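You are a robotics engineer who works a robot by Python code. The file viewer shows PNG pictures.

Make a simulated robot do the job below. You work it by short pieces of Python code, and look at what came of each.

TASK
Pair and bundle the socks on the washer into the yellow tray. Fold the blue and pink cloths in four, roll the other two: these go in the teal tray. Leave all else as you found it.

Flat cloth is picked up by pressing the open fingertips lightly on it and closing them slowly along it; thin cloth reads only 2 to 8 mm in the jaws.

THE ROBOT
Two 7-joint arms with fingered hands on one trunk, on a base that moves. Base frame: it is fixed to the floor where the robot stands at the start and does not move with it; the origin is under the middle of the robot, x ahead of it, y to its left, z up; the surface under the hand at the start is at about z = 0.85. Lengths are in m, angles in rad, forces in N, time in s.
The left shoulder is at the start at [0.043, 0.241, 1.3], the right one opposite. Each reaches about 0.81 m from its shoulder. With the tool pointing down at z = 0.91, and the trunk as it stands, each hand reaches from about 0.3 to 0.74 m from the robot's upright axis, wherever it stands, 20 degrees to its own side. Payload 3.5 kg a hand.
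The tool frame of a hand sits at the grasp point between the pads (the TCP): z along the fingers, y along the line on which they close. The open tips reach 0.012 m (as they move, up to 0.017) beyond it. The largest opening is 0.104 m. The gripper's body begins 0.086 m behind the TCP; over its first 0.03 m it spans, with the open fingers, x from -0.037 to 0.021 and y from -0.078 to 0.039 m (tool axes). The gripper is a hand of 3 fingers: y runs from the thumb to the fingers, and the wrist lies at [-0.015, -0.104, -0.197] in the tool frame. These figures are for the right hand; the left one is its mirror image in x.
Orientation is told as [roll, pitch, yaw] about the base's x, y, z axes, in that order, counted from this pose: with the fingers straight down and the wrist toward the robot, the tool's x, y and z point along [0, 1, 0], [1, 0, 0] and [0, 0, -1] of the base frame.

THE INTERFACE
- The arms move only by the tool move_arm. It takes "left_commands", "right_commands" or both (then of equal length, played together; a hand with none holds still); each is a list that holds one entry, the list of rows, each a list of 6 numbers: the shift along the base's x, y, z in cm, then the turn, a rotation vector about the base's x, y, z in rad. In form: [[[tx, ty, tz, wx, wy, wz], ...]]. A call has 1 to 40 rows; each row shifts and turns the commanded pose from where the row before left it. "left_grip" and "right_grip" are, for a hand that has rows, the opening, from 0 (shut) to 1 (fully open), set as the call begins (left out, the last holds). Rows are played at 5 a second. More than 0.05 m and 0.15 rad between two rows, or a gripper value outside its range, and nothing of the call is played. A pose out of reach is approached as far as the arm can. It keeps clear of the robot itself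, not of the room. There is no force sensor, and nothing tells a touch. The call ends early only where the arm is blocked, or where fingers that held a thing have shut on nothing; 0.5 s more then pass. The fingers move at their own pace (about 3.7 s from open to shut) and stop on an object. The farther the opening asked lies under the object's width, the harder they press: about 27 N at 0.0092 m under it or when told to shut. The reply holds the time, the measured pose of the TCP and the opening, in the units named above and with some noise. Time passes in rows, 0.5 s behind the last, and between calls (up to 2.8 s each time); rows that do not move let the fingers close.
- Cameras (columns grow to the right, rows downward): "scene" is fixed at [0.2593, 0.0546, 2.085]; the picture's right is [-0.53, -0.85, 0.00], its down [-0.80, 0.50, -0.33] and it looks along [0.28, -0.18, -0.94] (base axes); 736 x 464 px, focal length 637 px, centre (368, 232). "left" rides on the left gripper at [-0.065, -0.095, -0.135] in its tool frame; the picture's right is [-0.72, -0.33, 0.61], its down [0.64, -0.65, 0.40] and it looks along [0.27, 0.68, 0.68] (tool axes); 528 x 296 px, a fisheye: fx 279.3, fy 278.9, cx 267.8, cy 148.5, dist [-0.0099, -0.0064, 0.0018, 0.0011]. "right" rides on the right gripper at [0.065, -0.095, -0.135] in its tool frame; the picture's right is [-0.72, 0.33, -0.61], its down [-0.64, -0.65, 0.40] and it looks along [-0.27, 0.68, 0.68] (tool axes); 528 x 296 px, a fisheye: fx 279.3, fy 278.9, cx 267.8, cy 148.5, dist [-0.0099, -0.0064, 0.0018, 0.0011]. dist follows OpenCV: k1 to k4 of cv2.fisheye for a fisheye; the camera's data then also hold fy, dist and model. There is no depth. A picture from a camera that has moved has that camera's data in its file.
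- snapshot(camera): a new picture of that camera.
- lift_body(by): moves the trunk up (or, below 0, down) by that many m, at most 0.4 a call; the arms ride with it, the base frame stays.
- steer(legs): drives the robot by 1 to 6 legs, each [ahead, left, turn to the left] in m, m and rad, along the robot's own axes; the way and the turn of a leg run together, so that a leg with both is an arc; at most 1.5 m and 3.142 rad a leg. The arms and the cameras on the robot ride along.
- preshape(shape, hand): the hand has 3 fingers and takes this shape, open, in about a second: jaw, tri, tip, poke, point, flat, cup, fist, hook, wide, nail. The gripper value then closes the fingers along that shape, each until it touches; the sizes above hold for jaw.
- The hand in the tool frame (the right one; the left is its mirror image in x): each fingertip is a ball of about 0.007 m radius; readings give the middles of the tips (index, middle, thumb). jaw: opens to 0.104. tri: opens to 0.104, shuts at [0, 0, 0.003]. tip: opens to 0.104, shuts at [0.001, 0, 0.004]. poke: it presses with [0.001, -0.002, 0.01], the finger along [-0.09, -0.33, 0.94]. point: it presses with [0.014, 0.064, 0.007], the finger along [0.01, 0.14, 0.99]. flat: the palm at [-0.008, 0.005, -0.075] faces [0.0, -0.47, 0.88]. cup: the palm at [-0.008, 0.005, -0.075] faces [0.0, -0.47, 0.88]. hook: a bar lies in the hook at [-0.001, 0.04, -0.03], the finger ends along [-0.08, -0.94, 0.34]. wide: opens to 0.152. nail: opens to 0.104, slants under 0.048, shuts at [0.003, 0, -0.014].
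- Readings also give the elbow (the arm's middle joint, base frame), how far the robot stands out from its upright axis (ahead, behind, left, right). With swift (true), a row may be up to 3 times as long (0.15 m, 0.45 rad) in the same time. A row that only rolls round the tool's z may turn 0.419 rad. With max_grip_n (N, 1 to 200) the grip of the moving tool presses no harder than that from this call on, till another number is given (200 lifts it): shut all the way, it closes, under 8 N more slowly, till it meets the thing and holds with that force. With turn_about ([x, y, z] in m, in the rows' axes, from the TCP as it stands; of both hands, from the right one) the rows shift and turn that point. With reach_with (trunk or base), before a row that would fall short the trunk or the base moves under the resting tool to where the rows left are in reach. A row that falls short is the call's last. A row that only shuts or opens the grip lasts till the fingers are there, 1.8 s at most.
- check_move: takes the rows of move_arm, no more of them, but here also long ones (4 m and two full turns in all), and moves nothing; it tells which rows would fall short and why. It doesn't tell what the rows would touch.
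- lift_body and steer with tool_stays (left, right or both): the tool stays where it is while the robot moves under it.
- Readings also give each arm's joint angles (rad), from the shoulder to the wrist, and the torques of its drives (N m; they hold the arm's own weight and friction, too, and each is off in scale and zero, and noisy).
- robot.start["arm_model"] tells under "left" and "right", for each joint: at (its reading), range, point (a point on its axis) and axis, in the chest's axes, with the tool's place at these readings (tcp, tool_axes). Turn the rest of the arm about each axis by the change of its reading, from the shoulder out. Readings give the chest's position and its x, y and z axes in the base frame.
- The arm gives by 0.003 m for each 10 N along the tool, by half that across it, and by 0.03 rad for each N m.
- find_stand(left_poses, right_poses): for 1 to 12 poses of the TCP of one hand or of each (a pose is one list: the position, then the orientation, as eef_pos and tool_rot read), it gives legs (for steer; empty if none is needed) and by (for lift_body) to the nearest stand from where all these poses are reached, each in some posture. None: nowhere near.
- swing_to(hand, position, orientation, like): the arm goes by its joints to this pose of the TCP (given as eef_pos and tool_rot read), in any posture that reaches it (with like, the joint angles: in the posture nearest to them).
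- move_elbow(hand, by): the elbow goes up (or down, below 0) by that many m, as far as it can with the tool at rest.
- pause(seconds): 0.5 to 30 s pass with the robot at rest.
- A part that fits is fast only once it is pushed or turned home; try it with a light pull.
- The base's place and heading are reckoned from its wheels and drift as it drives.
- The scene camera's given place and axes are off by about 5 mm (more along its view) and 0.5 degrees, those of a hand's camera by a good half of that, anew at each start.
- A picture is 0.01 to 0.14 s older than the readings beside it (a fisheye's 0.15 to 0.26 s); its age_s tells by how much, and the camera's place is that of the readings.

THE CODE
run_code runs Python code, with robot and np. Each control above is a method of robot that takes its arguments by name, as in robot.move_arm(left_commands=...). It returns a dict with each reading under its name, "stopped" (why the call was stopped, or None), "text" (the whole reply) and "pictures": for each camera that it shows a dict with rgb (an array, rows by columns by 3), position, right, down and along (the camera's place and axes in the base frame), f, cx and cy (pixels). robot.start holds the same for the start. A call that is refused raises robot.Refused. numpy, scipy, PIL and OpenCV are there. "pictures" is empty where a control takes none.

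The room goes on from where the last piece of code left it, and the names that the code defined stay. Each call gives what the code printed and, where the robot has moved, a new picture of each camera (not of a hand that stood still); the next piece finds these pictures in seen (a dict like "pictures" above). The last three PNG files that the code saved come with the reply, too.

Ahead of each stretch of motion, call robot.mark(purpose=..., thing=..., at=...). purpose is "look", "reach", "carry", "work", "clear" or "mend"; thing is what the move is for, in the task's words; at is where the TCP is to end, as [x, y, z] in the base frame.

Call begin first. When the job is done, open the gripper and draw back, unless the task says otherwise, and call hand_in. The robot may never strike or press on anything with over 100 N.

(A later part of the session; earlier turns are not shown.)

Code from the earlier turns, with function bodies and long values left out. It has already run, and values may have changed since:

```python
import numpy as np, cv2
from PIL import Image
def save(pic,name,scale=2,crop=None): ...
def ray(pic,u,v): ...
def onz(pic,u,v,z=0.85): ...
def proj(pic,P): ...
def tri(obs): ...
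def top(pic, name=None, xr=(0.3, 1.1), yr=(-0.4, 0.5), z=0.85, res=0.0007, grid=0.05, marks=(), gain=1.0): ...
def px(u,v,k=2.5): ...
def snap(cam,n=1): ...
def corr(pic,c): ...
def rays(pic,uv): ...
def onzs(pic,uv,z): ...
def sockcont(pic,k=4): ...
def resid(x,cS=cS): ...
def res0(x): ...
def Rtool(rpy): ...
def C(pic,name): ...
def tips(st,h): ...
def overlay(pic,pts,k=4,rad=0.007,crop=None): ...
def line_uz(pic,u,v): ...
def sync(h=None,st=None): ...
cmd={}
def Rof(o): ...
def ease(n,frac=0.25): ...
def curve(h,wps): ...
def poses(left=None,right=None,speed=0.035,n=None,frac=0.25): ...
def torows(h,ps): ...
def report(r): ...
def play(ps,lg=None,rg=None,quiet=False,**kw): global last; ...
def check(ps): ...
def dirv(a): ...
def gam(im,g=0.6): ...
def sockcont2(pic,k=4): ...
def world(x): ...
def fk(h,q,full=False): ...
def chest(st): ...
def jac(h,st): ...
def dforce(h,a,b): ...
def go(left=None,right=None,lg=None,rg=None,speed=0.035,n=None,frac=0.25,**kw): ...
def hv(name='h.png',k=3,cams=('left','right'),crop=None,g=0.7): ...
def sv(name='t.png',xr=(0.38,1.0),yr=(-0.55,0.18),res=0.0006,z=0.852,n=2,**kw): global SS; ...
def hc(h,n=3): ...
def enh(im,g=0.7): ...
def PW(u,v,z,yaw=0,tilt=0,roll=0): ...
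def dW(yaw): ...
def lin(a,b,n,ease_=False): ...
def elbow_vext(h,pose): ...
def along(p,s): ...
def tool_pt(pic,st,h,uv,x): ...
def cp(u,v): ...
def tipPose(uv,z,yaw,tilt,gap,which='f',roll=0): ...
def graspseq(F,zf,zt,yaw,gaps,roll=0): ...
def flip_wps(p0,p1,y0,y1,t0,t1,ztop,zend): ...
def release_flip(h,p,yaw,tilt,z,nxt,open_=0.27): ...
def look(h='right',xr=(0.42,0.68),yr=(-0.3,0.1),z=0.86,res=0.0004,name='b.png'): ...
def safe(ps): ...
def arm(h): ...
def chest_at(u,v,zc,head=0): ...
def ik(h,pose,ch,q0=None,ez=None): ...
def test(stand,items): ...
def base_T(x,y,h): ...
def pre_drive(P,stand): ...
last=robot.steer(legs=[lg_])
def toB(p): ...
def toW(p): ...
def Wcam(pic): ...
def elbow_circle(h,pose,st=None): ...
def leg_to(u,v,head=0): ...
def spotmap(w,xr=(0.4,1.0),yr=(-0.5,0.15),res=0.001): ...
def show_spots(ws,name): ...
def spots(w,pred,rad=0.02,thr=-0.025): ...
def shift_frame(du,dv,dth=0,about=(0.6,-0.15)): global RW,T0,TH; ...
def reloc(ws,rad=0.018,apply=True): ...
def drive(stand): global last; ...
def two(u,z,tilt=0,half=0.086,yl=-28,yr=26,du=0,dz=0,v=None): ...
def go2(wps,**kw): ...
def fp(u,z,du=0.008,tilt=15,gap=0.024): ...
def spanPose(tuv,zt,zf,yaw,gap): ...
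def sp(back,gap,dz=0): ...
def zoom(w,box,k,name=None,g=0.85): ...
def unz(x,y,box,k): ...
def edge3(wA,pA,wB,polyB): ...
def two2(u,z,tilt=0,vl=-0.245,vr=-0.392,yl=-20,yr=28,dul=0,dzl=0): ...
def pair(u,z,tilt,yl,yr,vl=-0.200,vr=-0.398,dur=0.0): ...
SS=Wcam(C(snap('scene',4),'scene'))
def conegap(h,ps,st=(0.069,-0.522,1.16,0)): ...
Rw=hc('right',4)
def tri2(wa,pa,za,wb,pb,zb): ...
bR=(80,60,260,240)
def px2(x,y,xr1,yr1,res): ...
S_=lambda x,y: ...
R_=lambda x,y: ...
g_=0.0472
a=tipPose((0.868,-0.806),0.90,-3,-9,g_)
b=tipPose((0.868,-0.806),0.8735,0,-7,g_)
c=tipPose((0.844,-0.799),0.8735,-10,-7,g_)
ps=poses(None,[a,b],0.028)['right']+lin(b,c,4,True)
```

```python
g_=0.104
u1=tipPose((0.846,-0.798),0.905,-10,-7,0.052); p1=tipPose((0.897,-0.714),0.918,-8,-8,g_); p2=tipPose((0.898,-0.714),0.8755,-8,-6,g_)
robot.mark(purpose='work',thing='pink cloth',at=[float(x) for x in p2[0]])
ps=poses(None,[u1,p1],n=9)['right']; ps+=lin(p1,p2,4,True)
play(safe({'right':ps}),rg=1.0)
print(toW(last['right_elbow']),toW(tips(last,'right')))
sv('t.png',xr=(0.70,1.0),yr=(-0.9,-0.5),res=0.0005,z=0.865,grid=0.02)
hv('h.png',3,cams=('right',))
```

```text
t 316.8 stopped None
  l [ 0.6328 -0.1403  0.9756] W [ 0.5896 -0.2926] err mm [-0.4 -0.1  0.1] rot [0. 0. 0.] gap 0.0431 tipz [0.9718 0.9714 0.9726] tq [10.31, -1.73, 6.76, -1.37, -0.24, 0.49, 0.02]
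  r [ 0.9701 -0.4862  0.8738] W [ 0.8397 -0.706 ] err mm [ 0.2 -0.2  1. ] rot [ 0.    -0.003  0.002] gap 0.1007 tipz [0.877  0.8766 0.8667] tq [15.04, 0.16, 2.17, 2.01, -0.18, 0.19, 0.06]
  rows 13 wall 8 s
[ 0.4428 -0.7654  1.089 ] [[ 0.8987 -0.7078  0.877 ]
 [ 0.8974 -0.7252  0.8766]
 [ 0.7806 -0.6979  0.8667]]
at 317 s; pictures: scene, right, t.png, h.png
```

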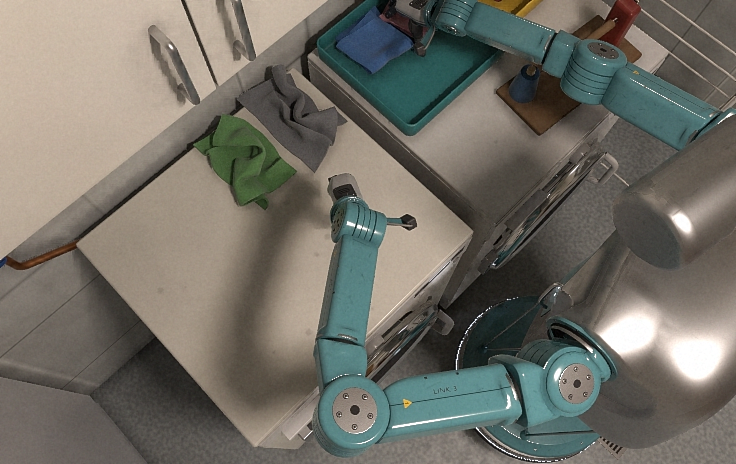

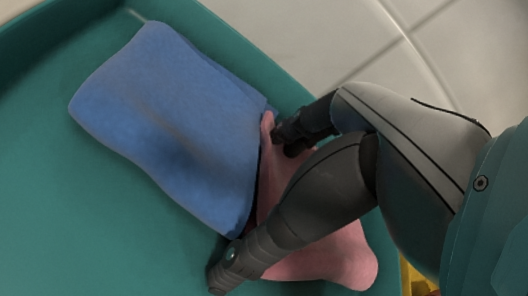

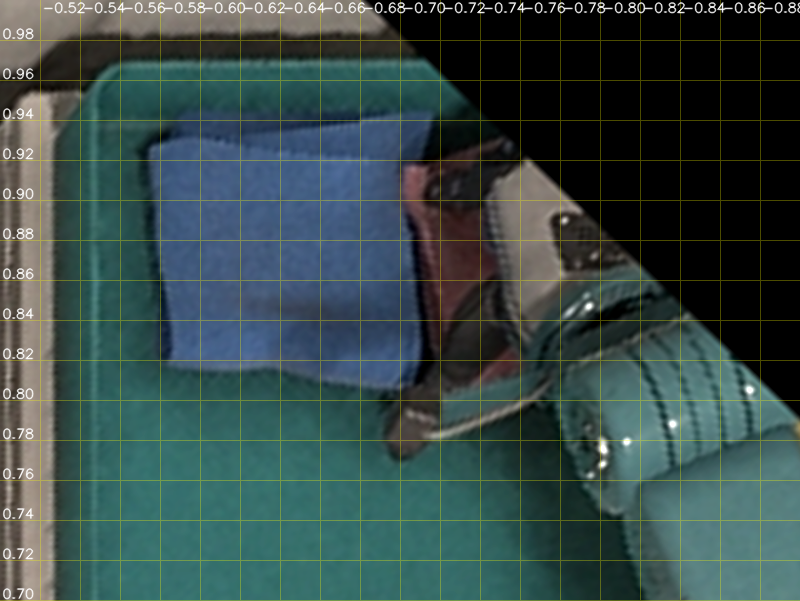

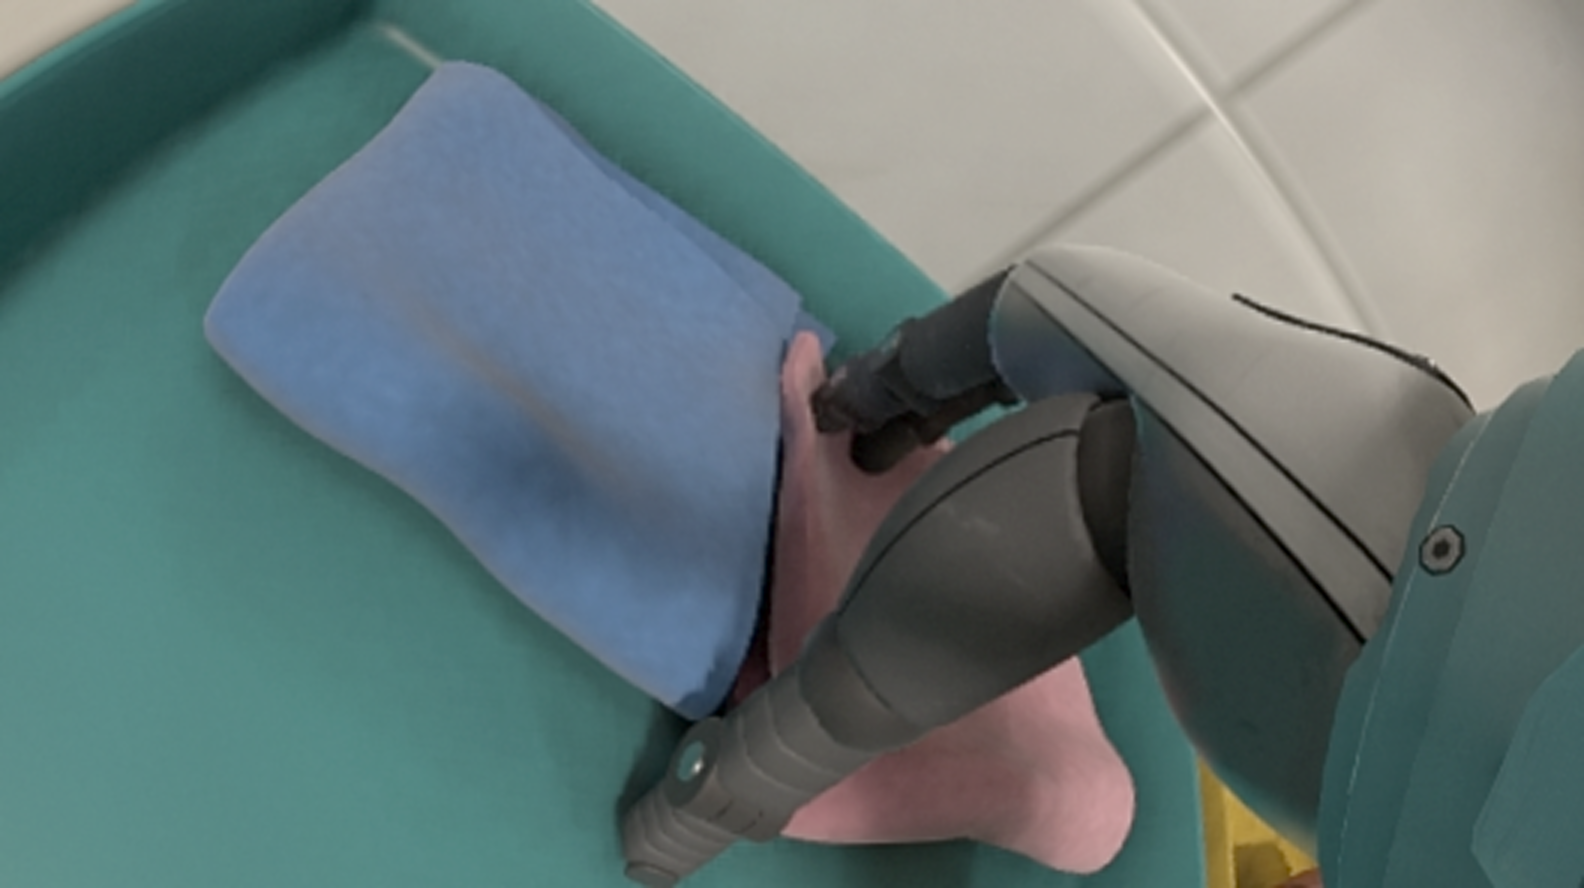

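```python
p3=tipPose((0.899,-0.722),0.8755,-8,-6,g_); p4=tipPose((0.893,-0.722),0.925,-6,-8,g_)
ps=lin(cmd['right'],p3,2)+lin(p3,p4,4,True)
robot.mark(purpose='clear',thing='pink cloth',at=[float(x) for x in p4[0]])
play(safe({'right':ps}))
Rw=hc('right',3); zoom(Rw,(100,0,400,296),3,'h.png')
sv('t.png',xr=(0.70,1.0),yr=(-0.9,-0.5),res=0.0005,z=0.865,grid=0.02)
top(SS,'b.png',xr=(0.70,1.02),yr=(-0.5,-0.14),res=0.00033,z=0.856,grid=0.02,gain=1.6);
```

```text
t 318.4 stopped None
  l [ 0.6331 -0.1403  0.9754] W [ 0.5899 -0.2927] err mm [-0.1 -0.1 -0.1] rot [0. 0. 0.] gap 0.0431 tipz [0.9716 0.9712 0.9724] tq [10.61, -2.04, 6.76, -1.08, -0.25, 0.42, 0.03]
  r [ 0.9673 -0.4977  0.9196] W [ 0.8344 -0.7166] err mm [ 0.1 -0.7 -0.7] rot [-0.005  0.001  0.001] gap 0.0997 tipz [0.9242 0.9233 0.9107] tq [16.98, -0.29, 4.11, 1.59, -0.2, 0.5, 0.0]
  rows 6 wall 5 s
at 318 s; pictures: scene, right, h.png, t.png, b.png
```

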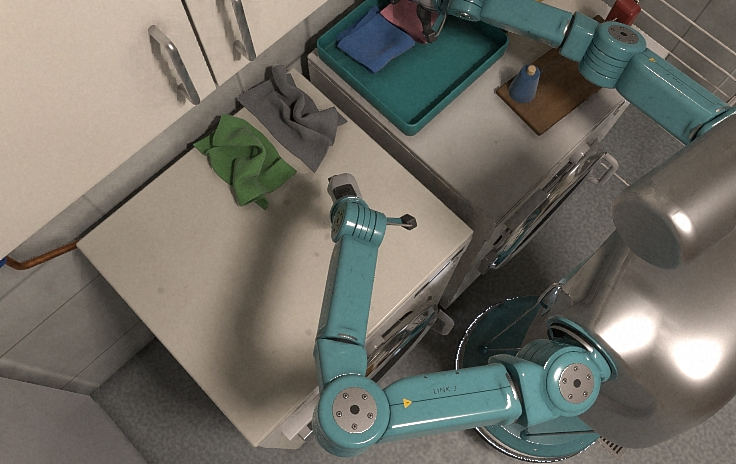

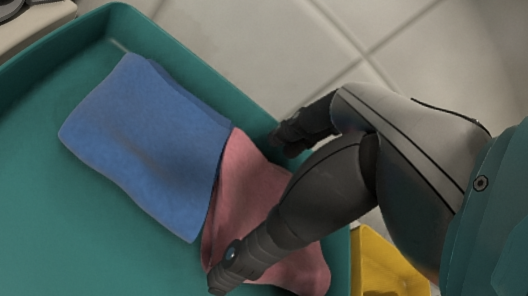

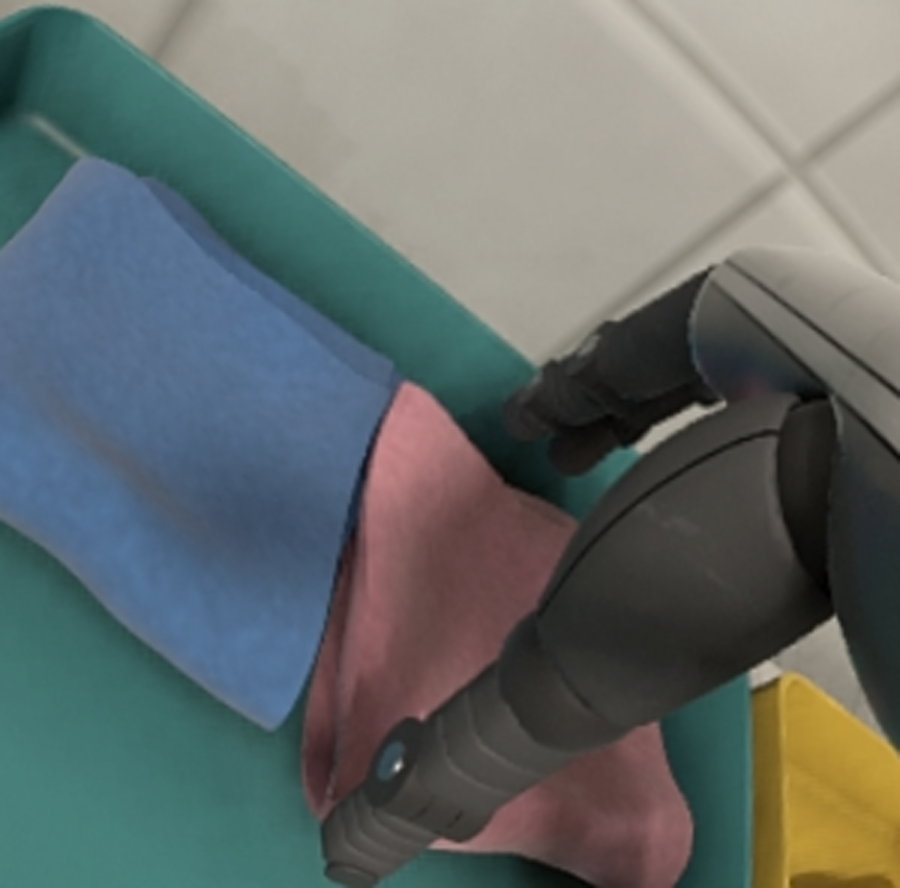

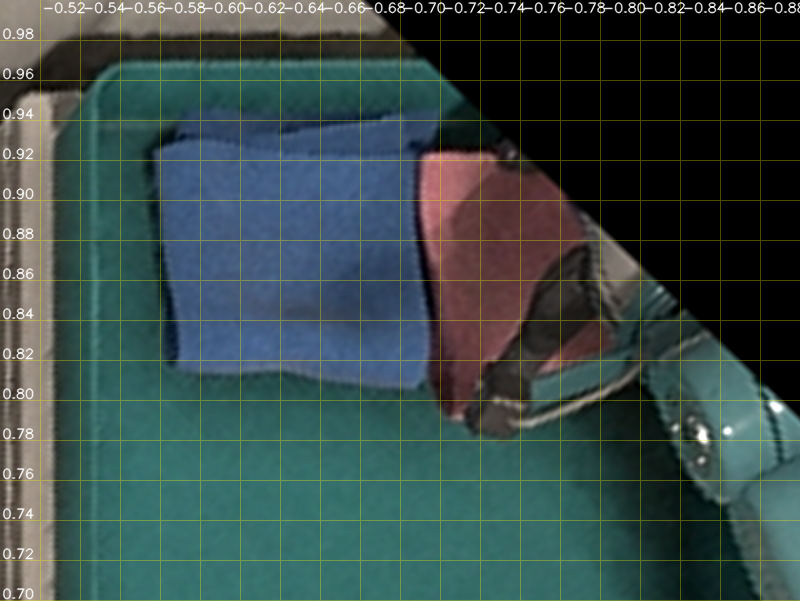

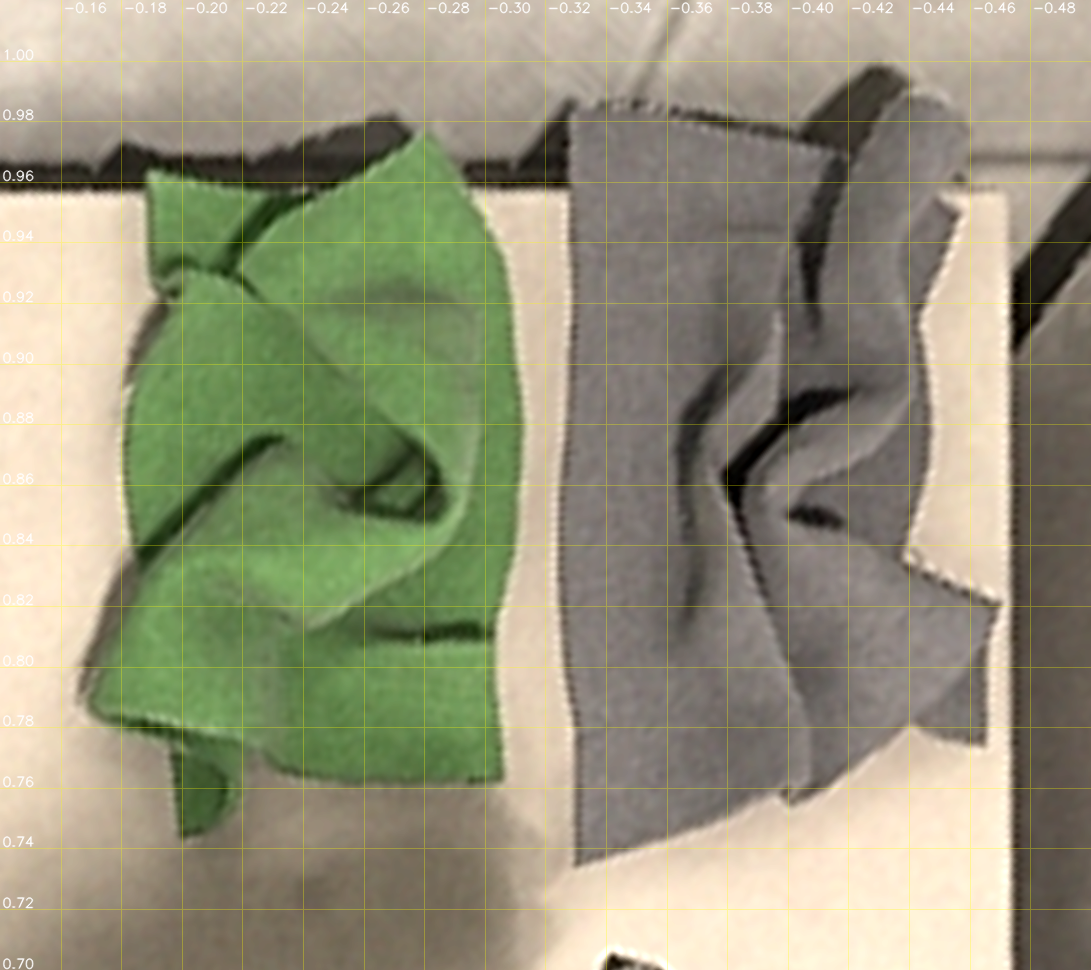

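```python
g_=0.0431
cL_=np.array([0.778,-0.355])
dn=PW(*cL_,0.8632,-22,0); pre=PW(*cL_,0.893,-22,0)
W_=[PW(0.68,-0.32,0.96,-24,0),PW(0.76,-0.35,0.92,-22,0),pre]
Rr_=[PW(0.78,-0.70,0.975,0,-6),PW(0.66,-0.63,1.0,15,-2),PW(0.56,-0.575,0.985,25,0)]
robot.mark(purpose='reach',thing='grey cloth',at=[float(x) for x in dn[0]])
go(W_,Rr_,rg=0.415)
Lw=look('left',xr=(0.70,0.94),yr=(-0.5,-0.28),z=0.854,res=0.0003)
sv('t.png',xr=(0.62,1.0),yr=(-0.9,-0.5),res=0.0005,z=0.865,grid=0.02)
hv('h.png',2)
```

```text
t 321.5 stopped None
  l [ 0.8299 -0.1592  0.8933] W [ 0.7773 -0.3557] err mm [-0.5 -0.9  0.3] rot [-0.    -0.002 -0.002] gap 0.0431 tipz [0.8896 0.8892 0.8902] tq [17.21, 0.44, 5.5, -1.13, -0.07, 0.57, 0.08]
  r [ 0.6674 -0.4225  0.9846] W [ 0.5594 -0.5753] err mm [-0.6 -0.5 -0.4] rot [ 0.    -0.004  0.002] gap 0.044 tipz [0.9805 0.9807 0.9816] tq [11.18, 0.73, 5.77, 0.2, -0.51, 0.34, 0.0]
  rows 13 wall 3 s
at 322 s; pictures: scene, right, left, b.png, t.png, h.png
```

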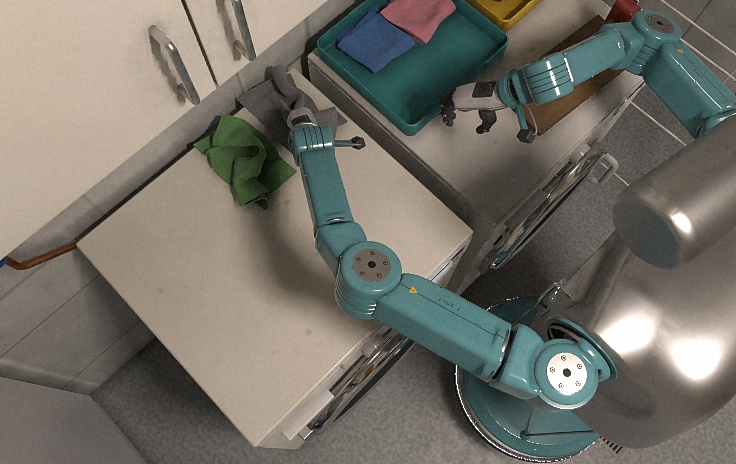

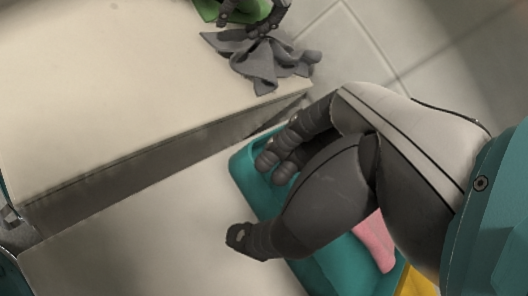

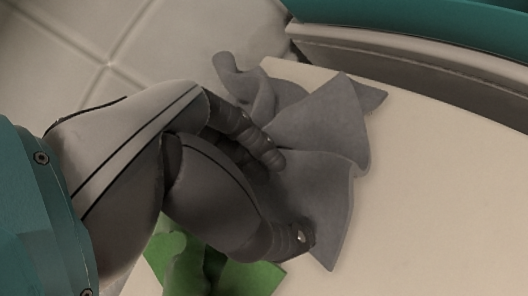

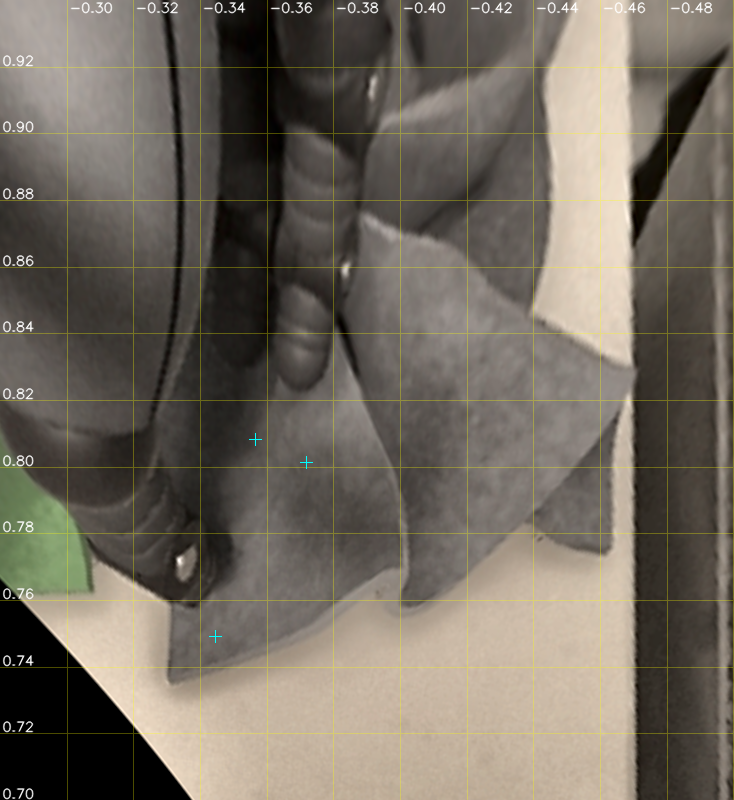

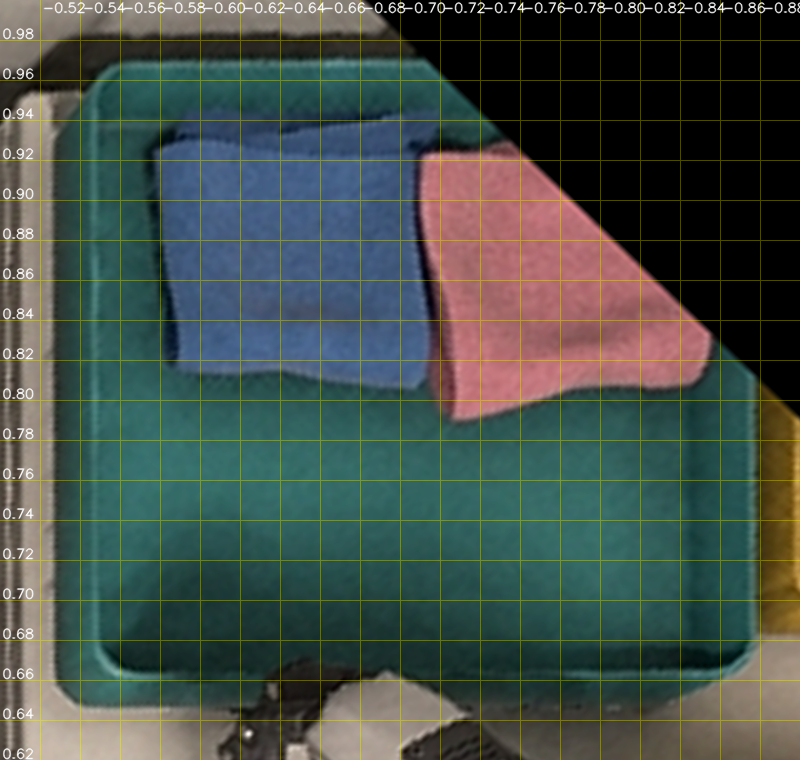

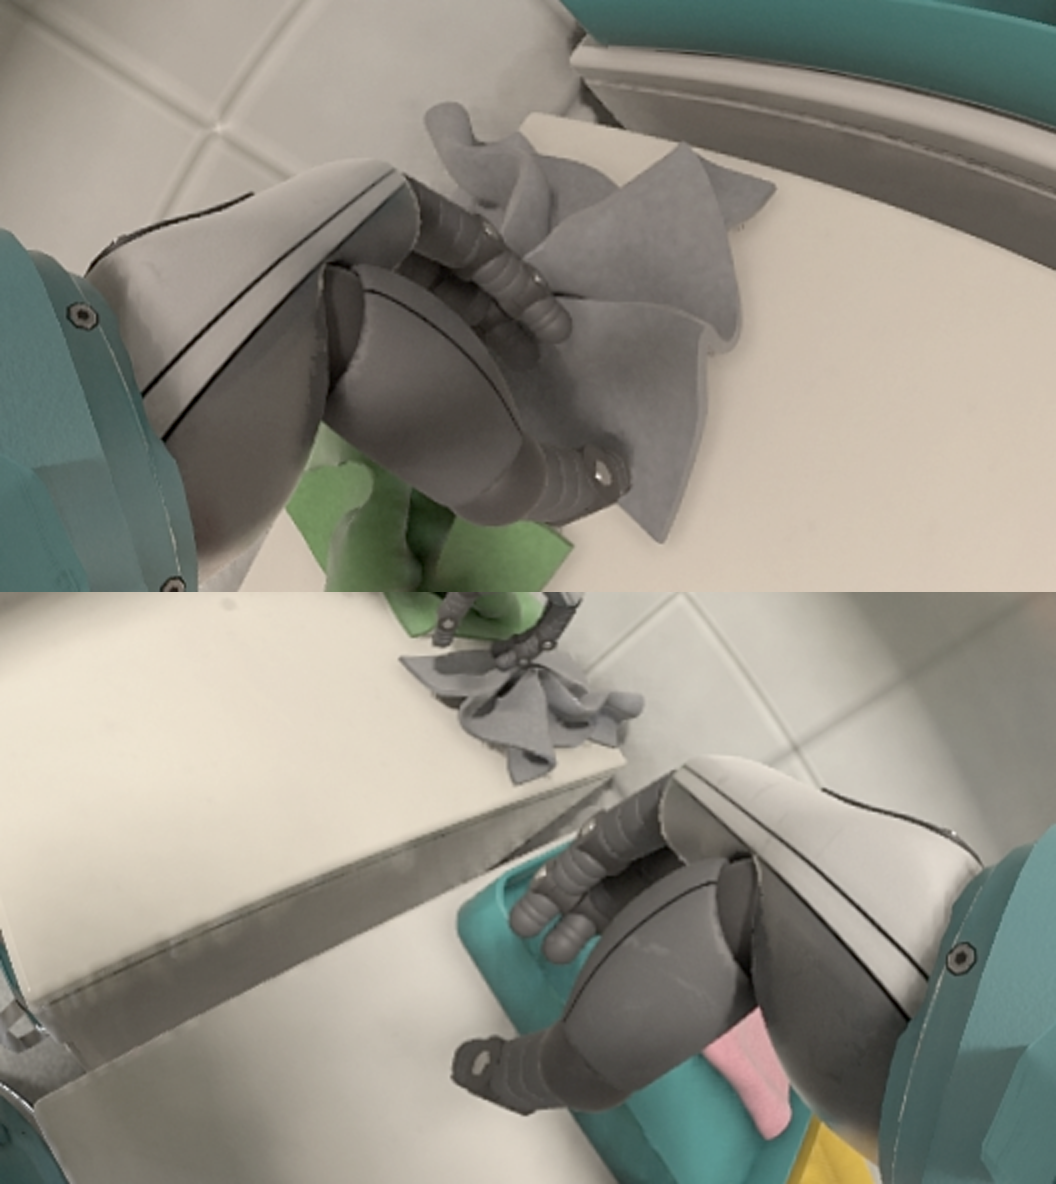

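```python
zp=0.8628
dn=PW(0.784,-0.351,zp,-14,0)
path=[PW(0.66,-0.349,zp,-14,0),PW(0.555,-0.346,zp,-12,0),PW(0.52,-0.325,zp,12,0),PW(0.52,-0.295,zp,48,0)]
robot.mark(purpose='carry',thing='grey cloth',at=[float(x) for x in path[-1][0]])
old=cmd['left']; cmd['left']=dn; ps=poses(path,None,0.026)['left']; cmd['left']=old
ps=lin(old,dn,3,True)+ps; print(len(ps)); print(check({'left':ps}))
```

```text
29
every row is in reach
left fingertips at the last pose, as now bent (base frame): [[0.584, -0.137, 0.859], [0.57, -0.128, 0.859], [0.551, -0.185, 0.86]]
at 322 s; pictures: scene
```

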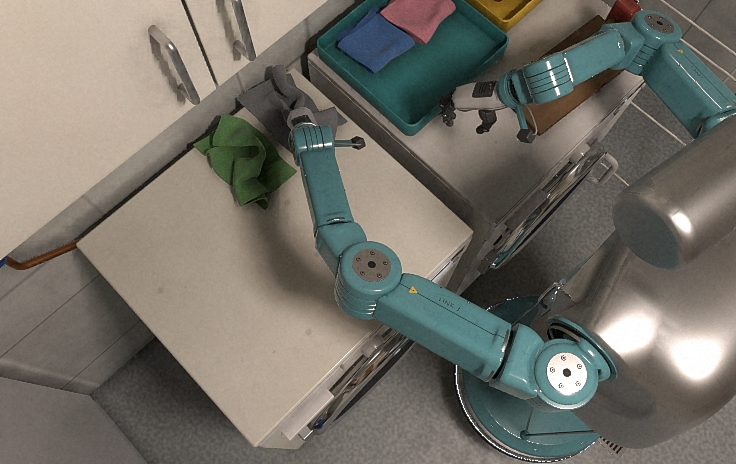

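```python
play(safe({'left':ps}))
sv('t.png',xr=(0.40,0.85),yr=(-0.52,0.0),res=0.0005,z=0.855,grid=0.05)
hv('h.png',2)
```

```text
t 327.8 stopped None
  l [ 0.5663 -0.1592  0.8649] W [ 0.5206 -0.296 ] err mm [ 0.8 -0.8  2.1] rot [ 0.004 -0.008  0.001] gap 0.0431 tipz [0.8616 0.8608 0.8617] tq [9.54, 0.11, 4.06, 0.46, -0.2, -0.46, 0.04]
  r [ 0.668  -0.4229  0.9843] W [ 0.5598 -0.5759] err mm [ 0.  -0.9 -0.7] rot [ 0.001 -0.004 -0.   ] gap 0.044 tipz [0.9802 0.9804 0.9813] tq [11.73, 0.3, 5.86, 0.43, -0.39, 0.27, 0.02]
  rows 29 wall 24 s
at 328 s; pictures: scene, left, t.png, h.png
```

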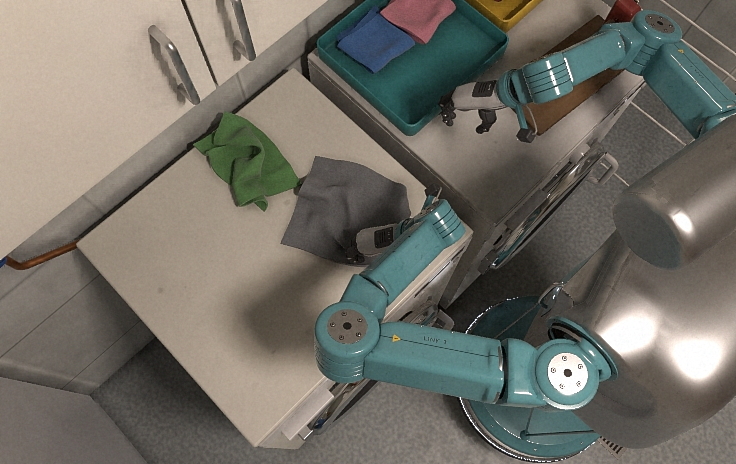

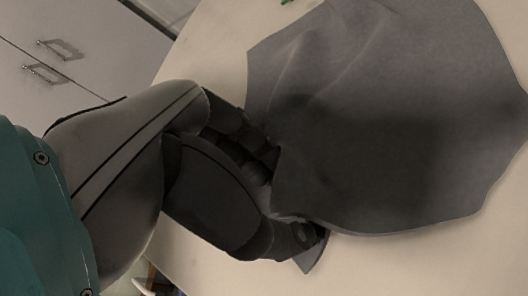

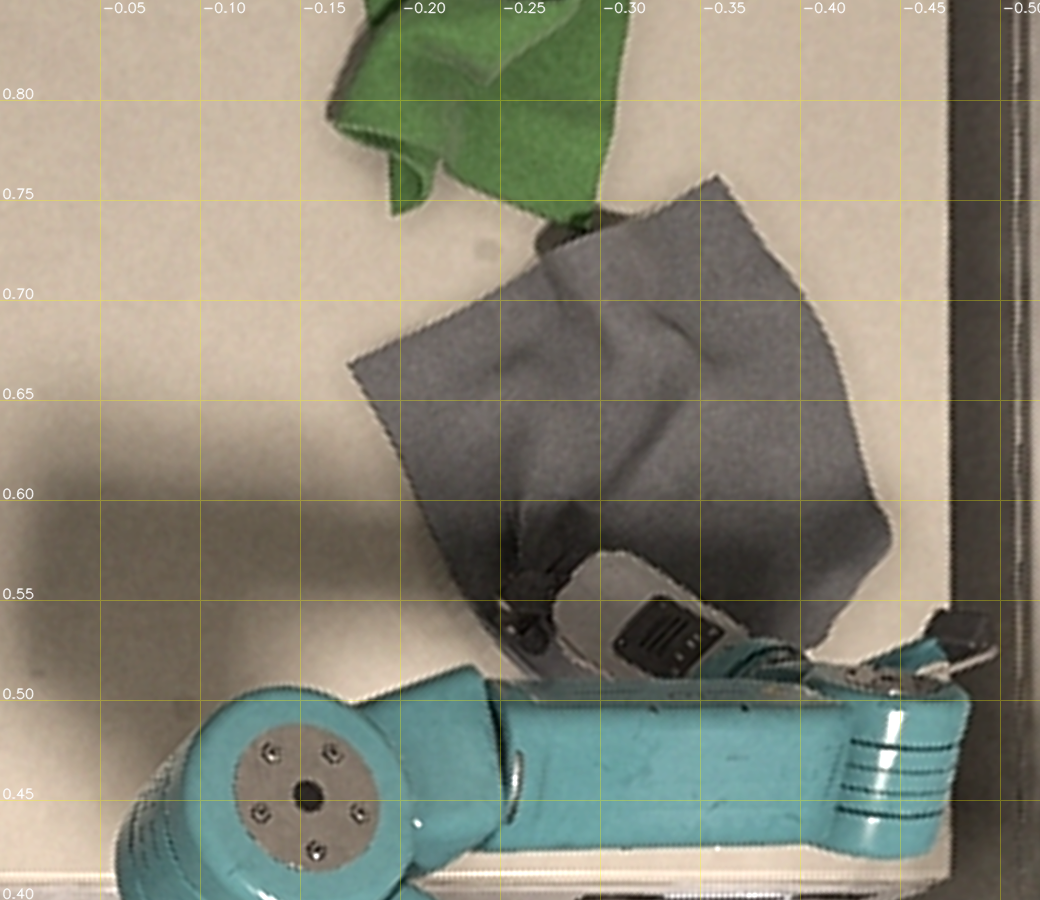

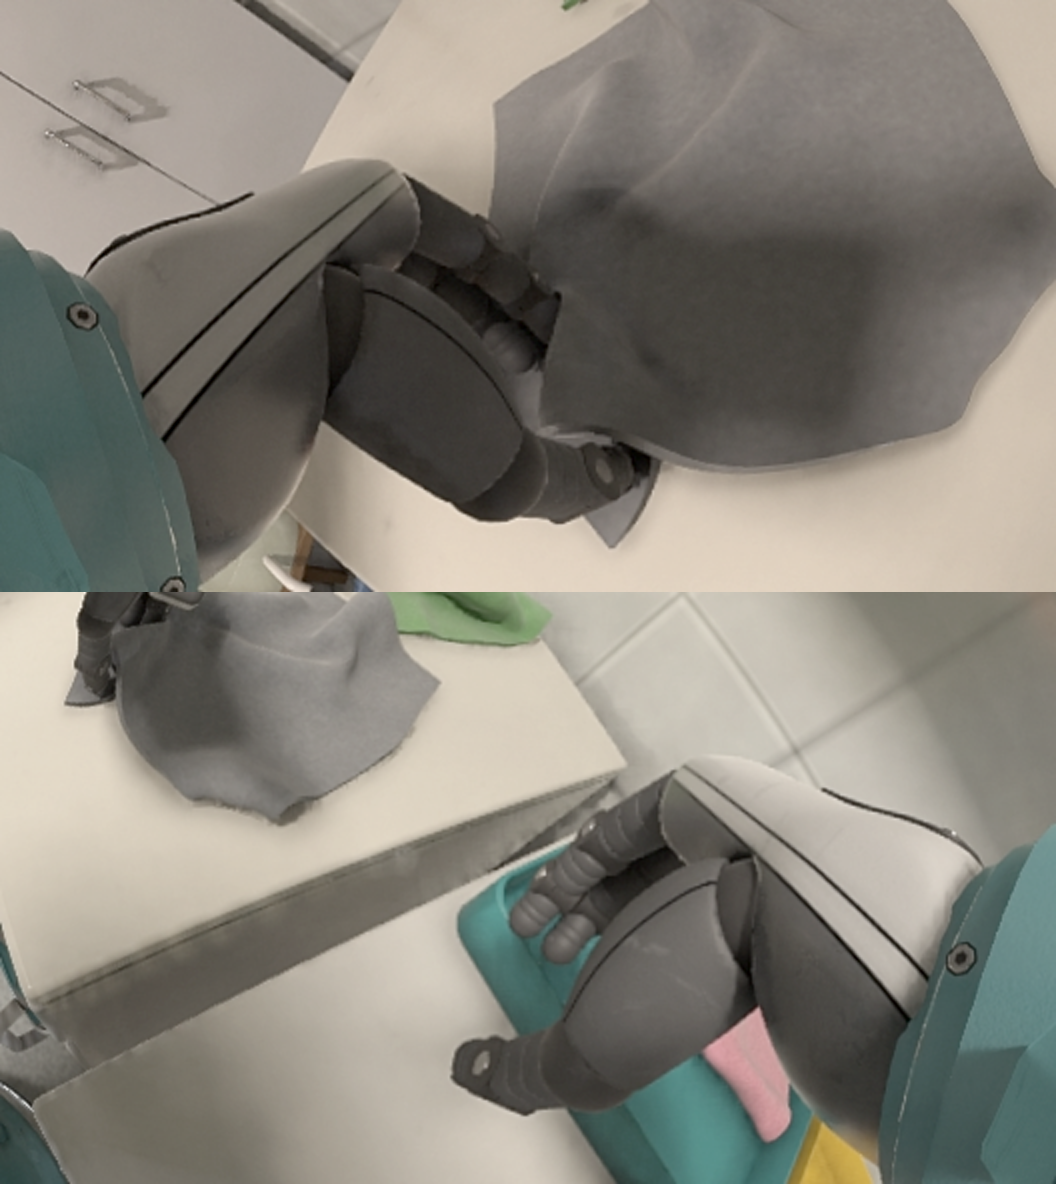

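```python
Ct=np.array([0.668,-0.174])
sq=graspseq(Ct+0.045*dW(-100),0.8598,0.8572,-85,np.linspace(0.043,0.003,7))
preL=(sq[0][0]+[0,0,0.035],sq[0][1])
W_=[PW(0.52,-0.29,0.90,42,0),PW(0.57,-0.22,0.94,-15,0),PW(0.64,-0.185,0.925,-65,-2),preL]
Rr_=[PW(0.555,-0.57,0.985,25,0),PW(0.54,-0.54,0.98,22,0),PW(0.515,-0.45,0.96,15,0),PW(0.50,-0.37,0.935,8,0)]
ps=poses(W_,Rr_); print(len(ps['left']),check(ps))
```

```text
24 every row is in reach
left fingertips at the last pose, as now bent (base frame): [[0.678, -0.054, 0.894], [0.695, -0.05, 0.894], [0.666, 0.003, 0.892]]
right fingertips at the last pose, as now bent (base frame): [[0.588, -0.221, 0.93], [0.594, -0.236, 0.93], [0.535, -0.247, 0.931]]
at 328 s; pictures: scene
```

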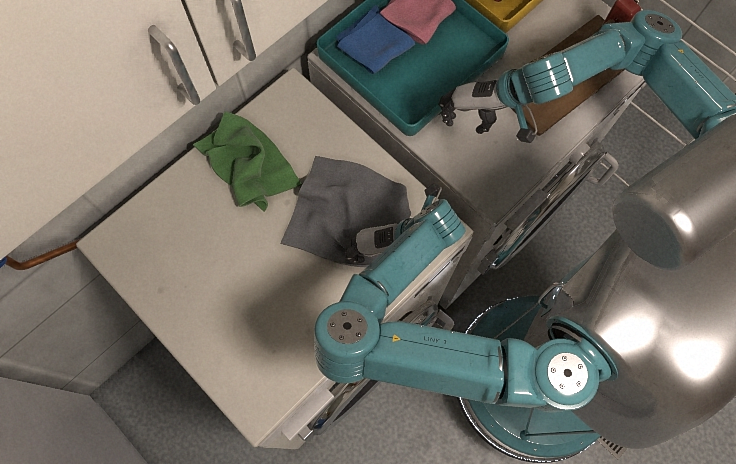

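```python
robot.mark(purpose='reach',thing='grey cloth',at=[float(x) for x in sq[-1][0]])
play(safe(ps))
sv('t.png',xr=(0.40,0.85),yr=(-0.52,0.0),res=0.0005,z=0.855,grid=0.05)
Lw=hc('left',3); Rw=hc('right',3)
e_=dict(Lw); e_['rgb']=enh(Lw['rgb']); f_=dict(Rw); f_['rgb']=enh(Rw['rgb'])
a_=top(e_,None,xr=(0.58,0.74),yr=(-0.28,-0.12),z=0.853,res=0.00027,grid=0.02,marks=toW(tips(last,'left')))
b_=top(f_,None,xr=(0.43,0.59),yr=(-0.40,-0.24),z=0.853,res=0.00027,grid=0.02,marks=toW(tips(last,'right')))
Image.fromarray(np.hstack([a_[:590],b_[:590]])).save('b.png')
hv('h.png',2)
```

```text
t 333.2 stopped None
  l [ 0.6753 -0.0256  0.8968] W [ 0.657  -0.1906] err mm [-0.5 -0.9 -0.2] rot [ 0.002 -0.001 -0.   ] gap 0.0438 tipz [0.8945 0.8942 0.8925] tq [14.71, 0.47, 4.87, -0.45, 0.57, -0.01, 0.09]
  r [ 0.563  -0.2364  0.9345] W [ 0.4999 -0.3704] err mm [-0.  -0.4 -0.5] rot [-0.005  0.    -0.   ] gap 0.044 tipz [0.9302 0.9305 0.9317] tq [10.77, -1.3, 6.09, -0.21, -0.58, -0.02, -0.03]
  rows 24 wall 8 s
at 333 s; pictures: scene, right, left, t.png, b.png, h.png
```

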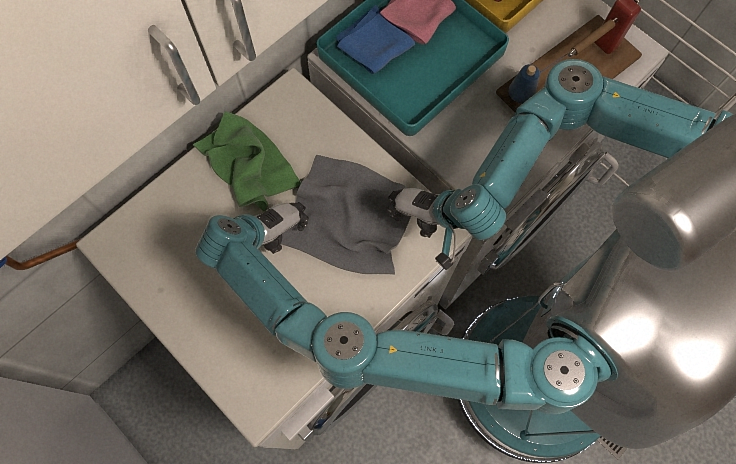

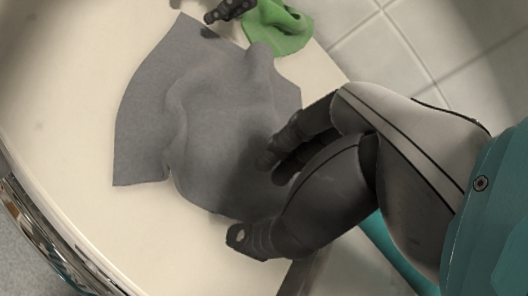

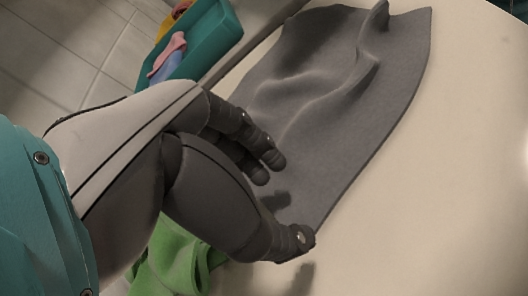

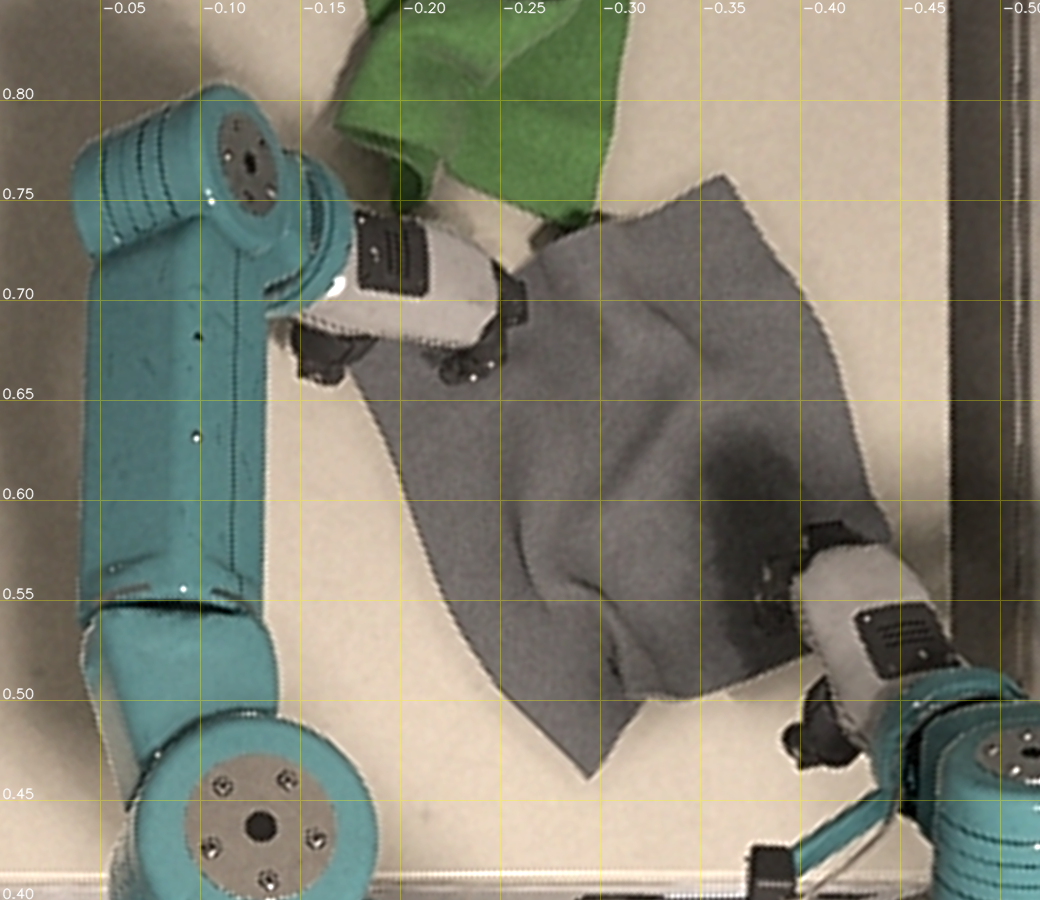

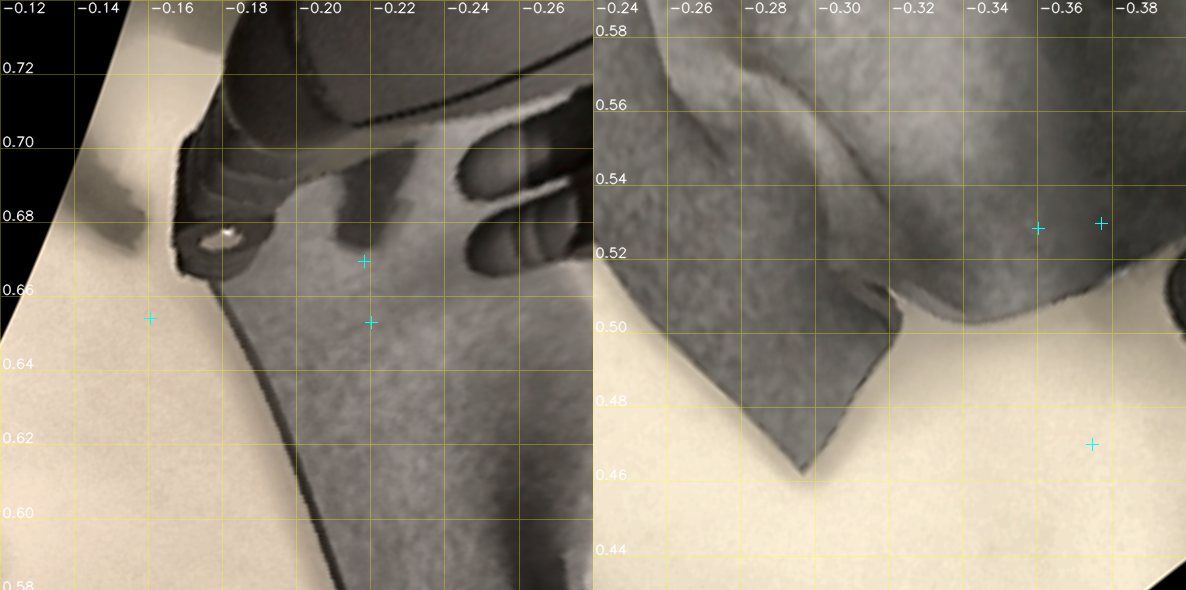

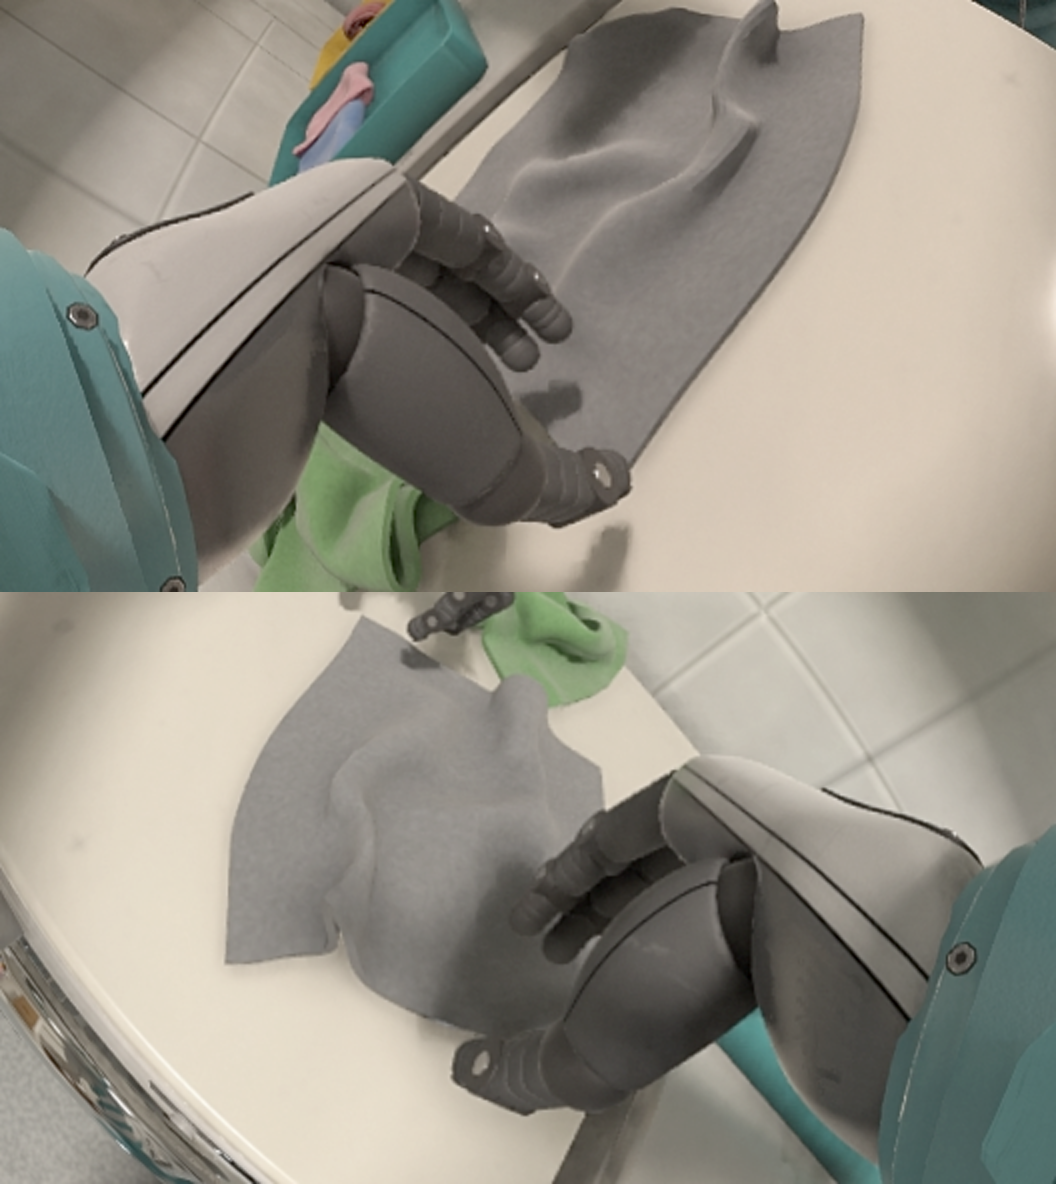

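```python
At=np.array([0.462,-0.297])
gs=np.linspace(0.043,0.003,7)
sL=graspseq((0.6595,-0.2175),0.8598,0.8572,-91,gs); sR=graspseq(At+0.045*dW(4),0.8598,0.8572,8,gs)
robot.mark(purpose='reach',thing='grey cloth',at=[float(x) for x in sR[-1][0]])
go([(sL[0][0]+[0,0,0.022],sL[0][1]),sL[0]],[(sR[0][0]+[0,0,0.03],sR[0][1]),sR[0]],speed=0.025)
play(safe({'left':sL[1:]+[sL[-1]]*2,'right':sR[1:]+[sR[-1]]*2}),lg=0,rg=0,max_grip_n=14)
print(last['left_fingertips'],last['right_fingertips'])
hv('h.png',2)
```

```text
Traceback (most recent call last):
  File "code134", line 5, in <module>
    go([(sL[0][0]+[0,0,0.022],sL[0][1]),sL[0]],[(sR[0][0]+[0,0,0.03],sR[0][1]),sR[0]],speed=0.025)
    ~~^^^^^^^^^^^^^^^^^^^^^^^^^^^^^^^^^^^^^^^^^^^^^^^^^^^^^^^^^^^^^^^^^^^^^^^^^^^^^^^^^^^^^^^^^^^^
  File "code11", line 26, in go
    return play(safe(poses(left,right,speed,n,frac)),lg,rg,**kw)
                ~~~~^^^^^^^^^^^^^^^^^^^^^^^^^^^^^^^^
  File "code43", line 4, in safe
    if 'short' in t or 'would' in t: raise RuntimeError(t)
                                     ^^^^^^^^^^^^^^^^^^^^^
RuntimeError: right hand would fall short: row 3, 4 (row 3: joint 2 at its end (1 is at the shoulder); short by 0.004 m and 0.0 rad; no clear posture reaches the last pose from here; it does with the base 0.071 m ahead and 0.071 to the left; it does with the tool turned by [0.105, 0.244, 0.0] rad about the base axes; with reach_with the robot looks for a place from which the rows are in reach)
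left fingertips at the last pose, as now bent (base frame): [[0.677, -0.054, 0.859], [0.693, -0.05, 0.859], [0.671, 0.005, 0.857]]
right fingertips at the last pose, as now bent (base frame): [[0.551, -0.155, 0.859], [0.557, -0.171, 0.859], [0.498, -0.182, 0.857]]
at 333 s; pictures: scene
```

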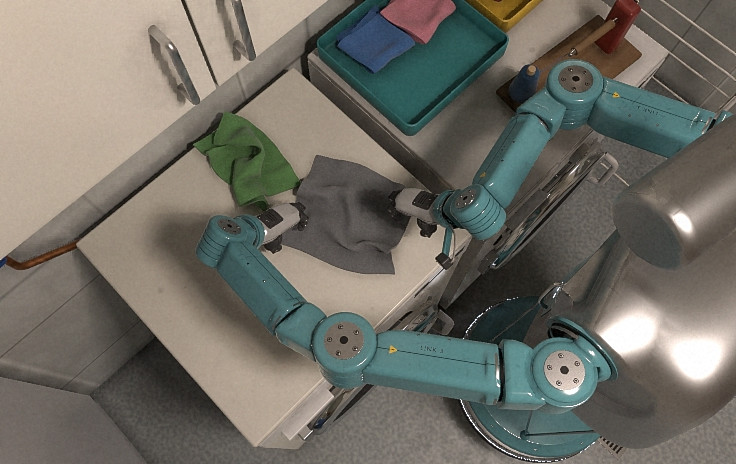

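```python
for yw in (18,24,30,36):
    sR=graspseq(At+0.045*dW(yw-10),0.8598,0.8572,yw,gs)
    ps=poses(None,[(sR[0][0]+[0,0,0.03],sR[0][1]),sR[0]],0.025)['right']+sR[1:]
    print(yw,check({'right':ps}).split('\n')[0][:200])
```

```text
18 every row is in reach
24 every row is in reach
30 every row is in reach
36 every row is in reach
at 333 s; pictures: scene
```

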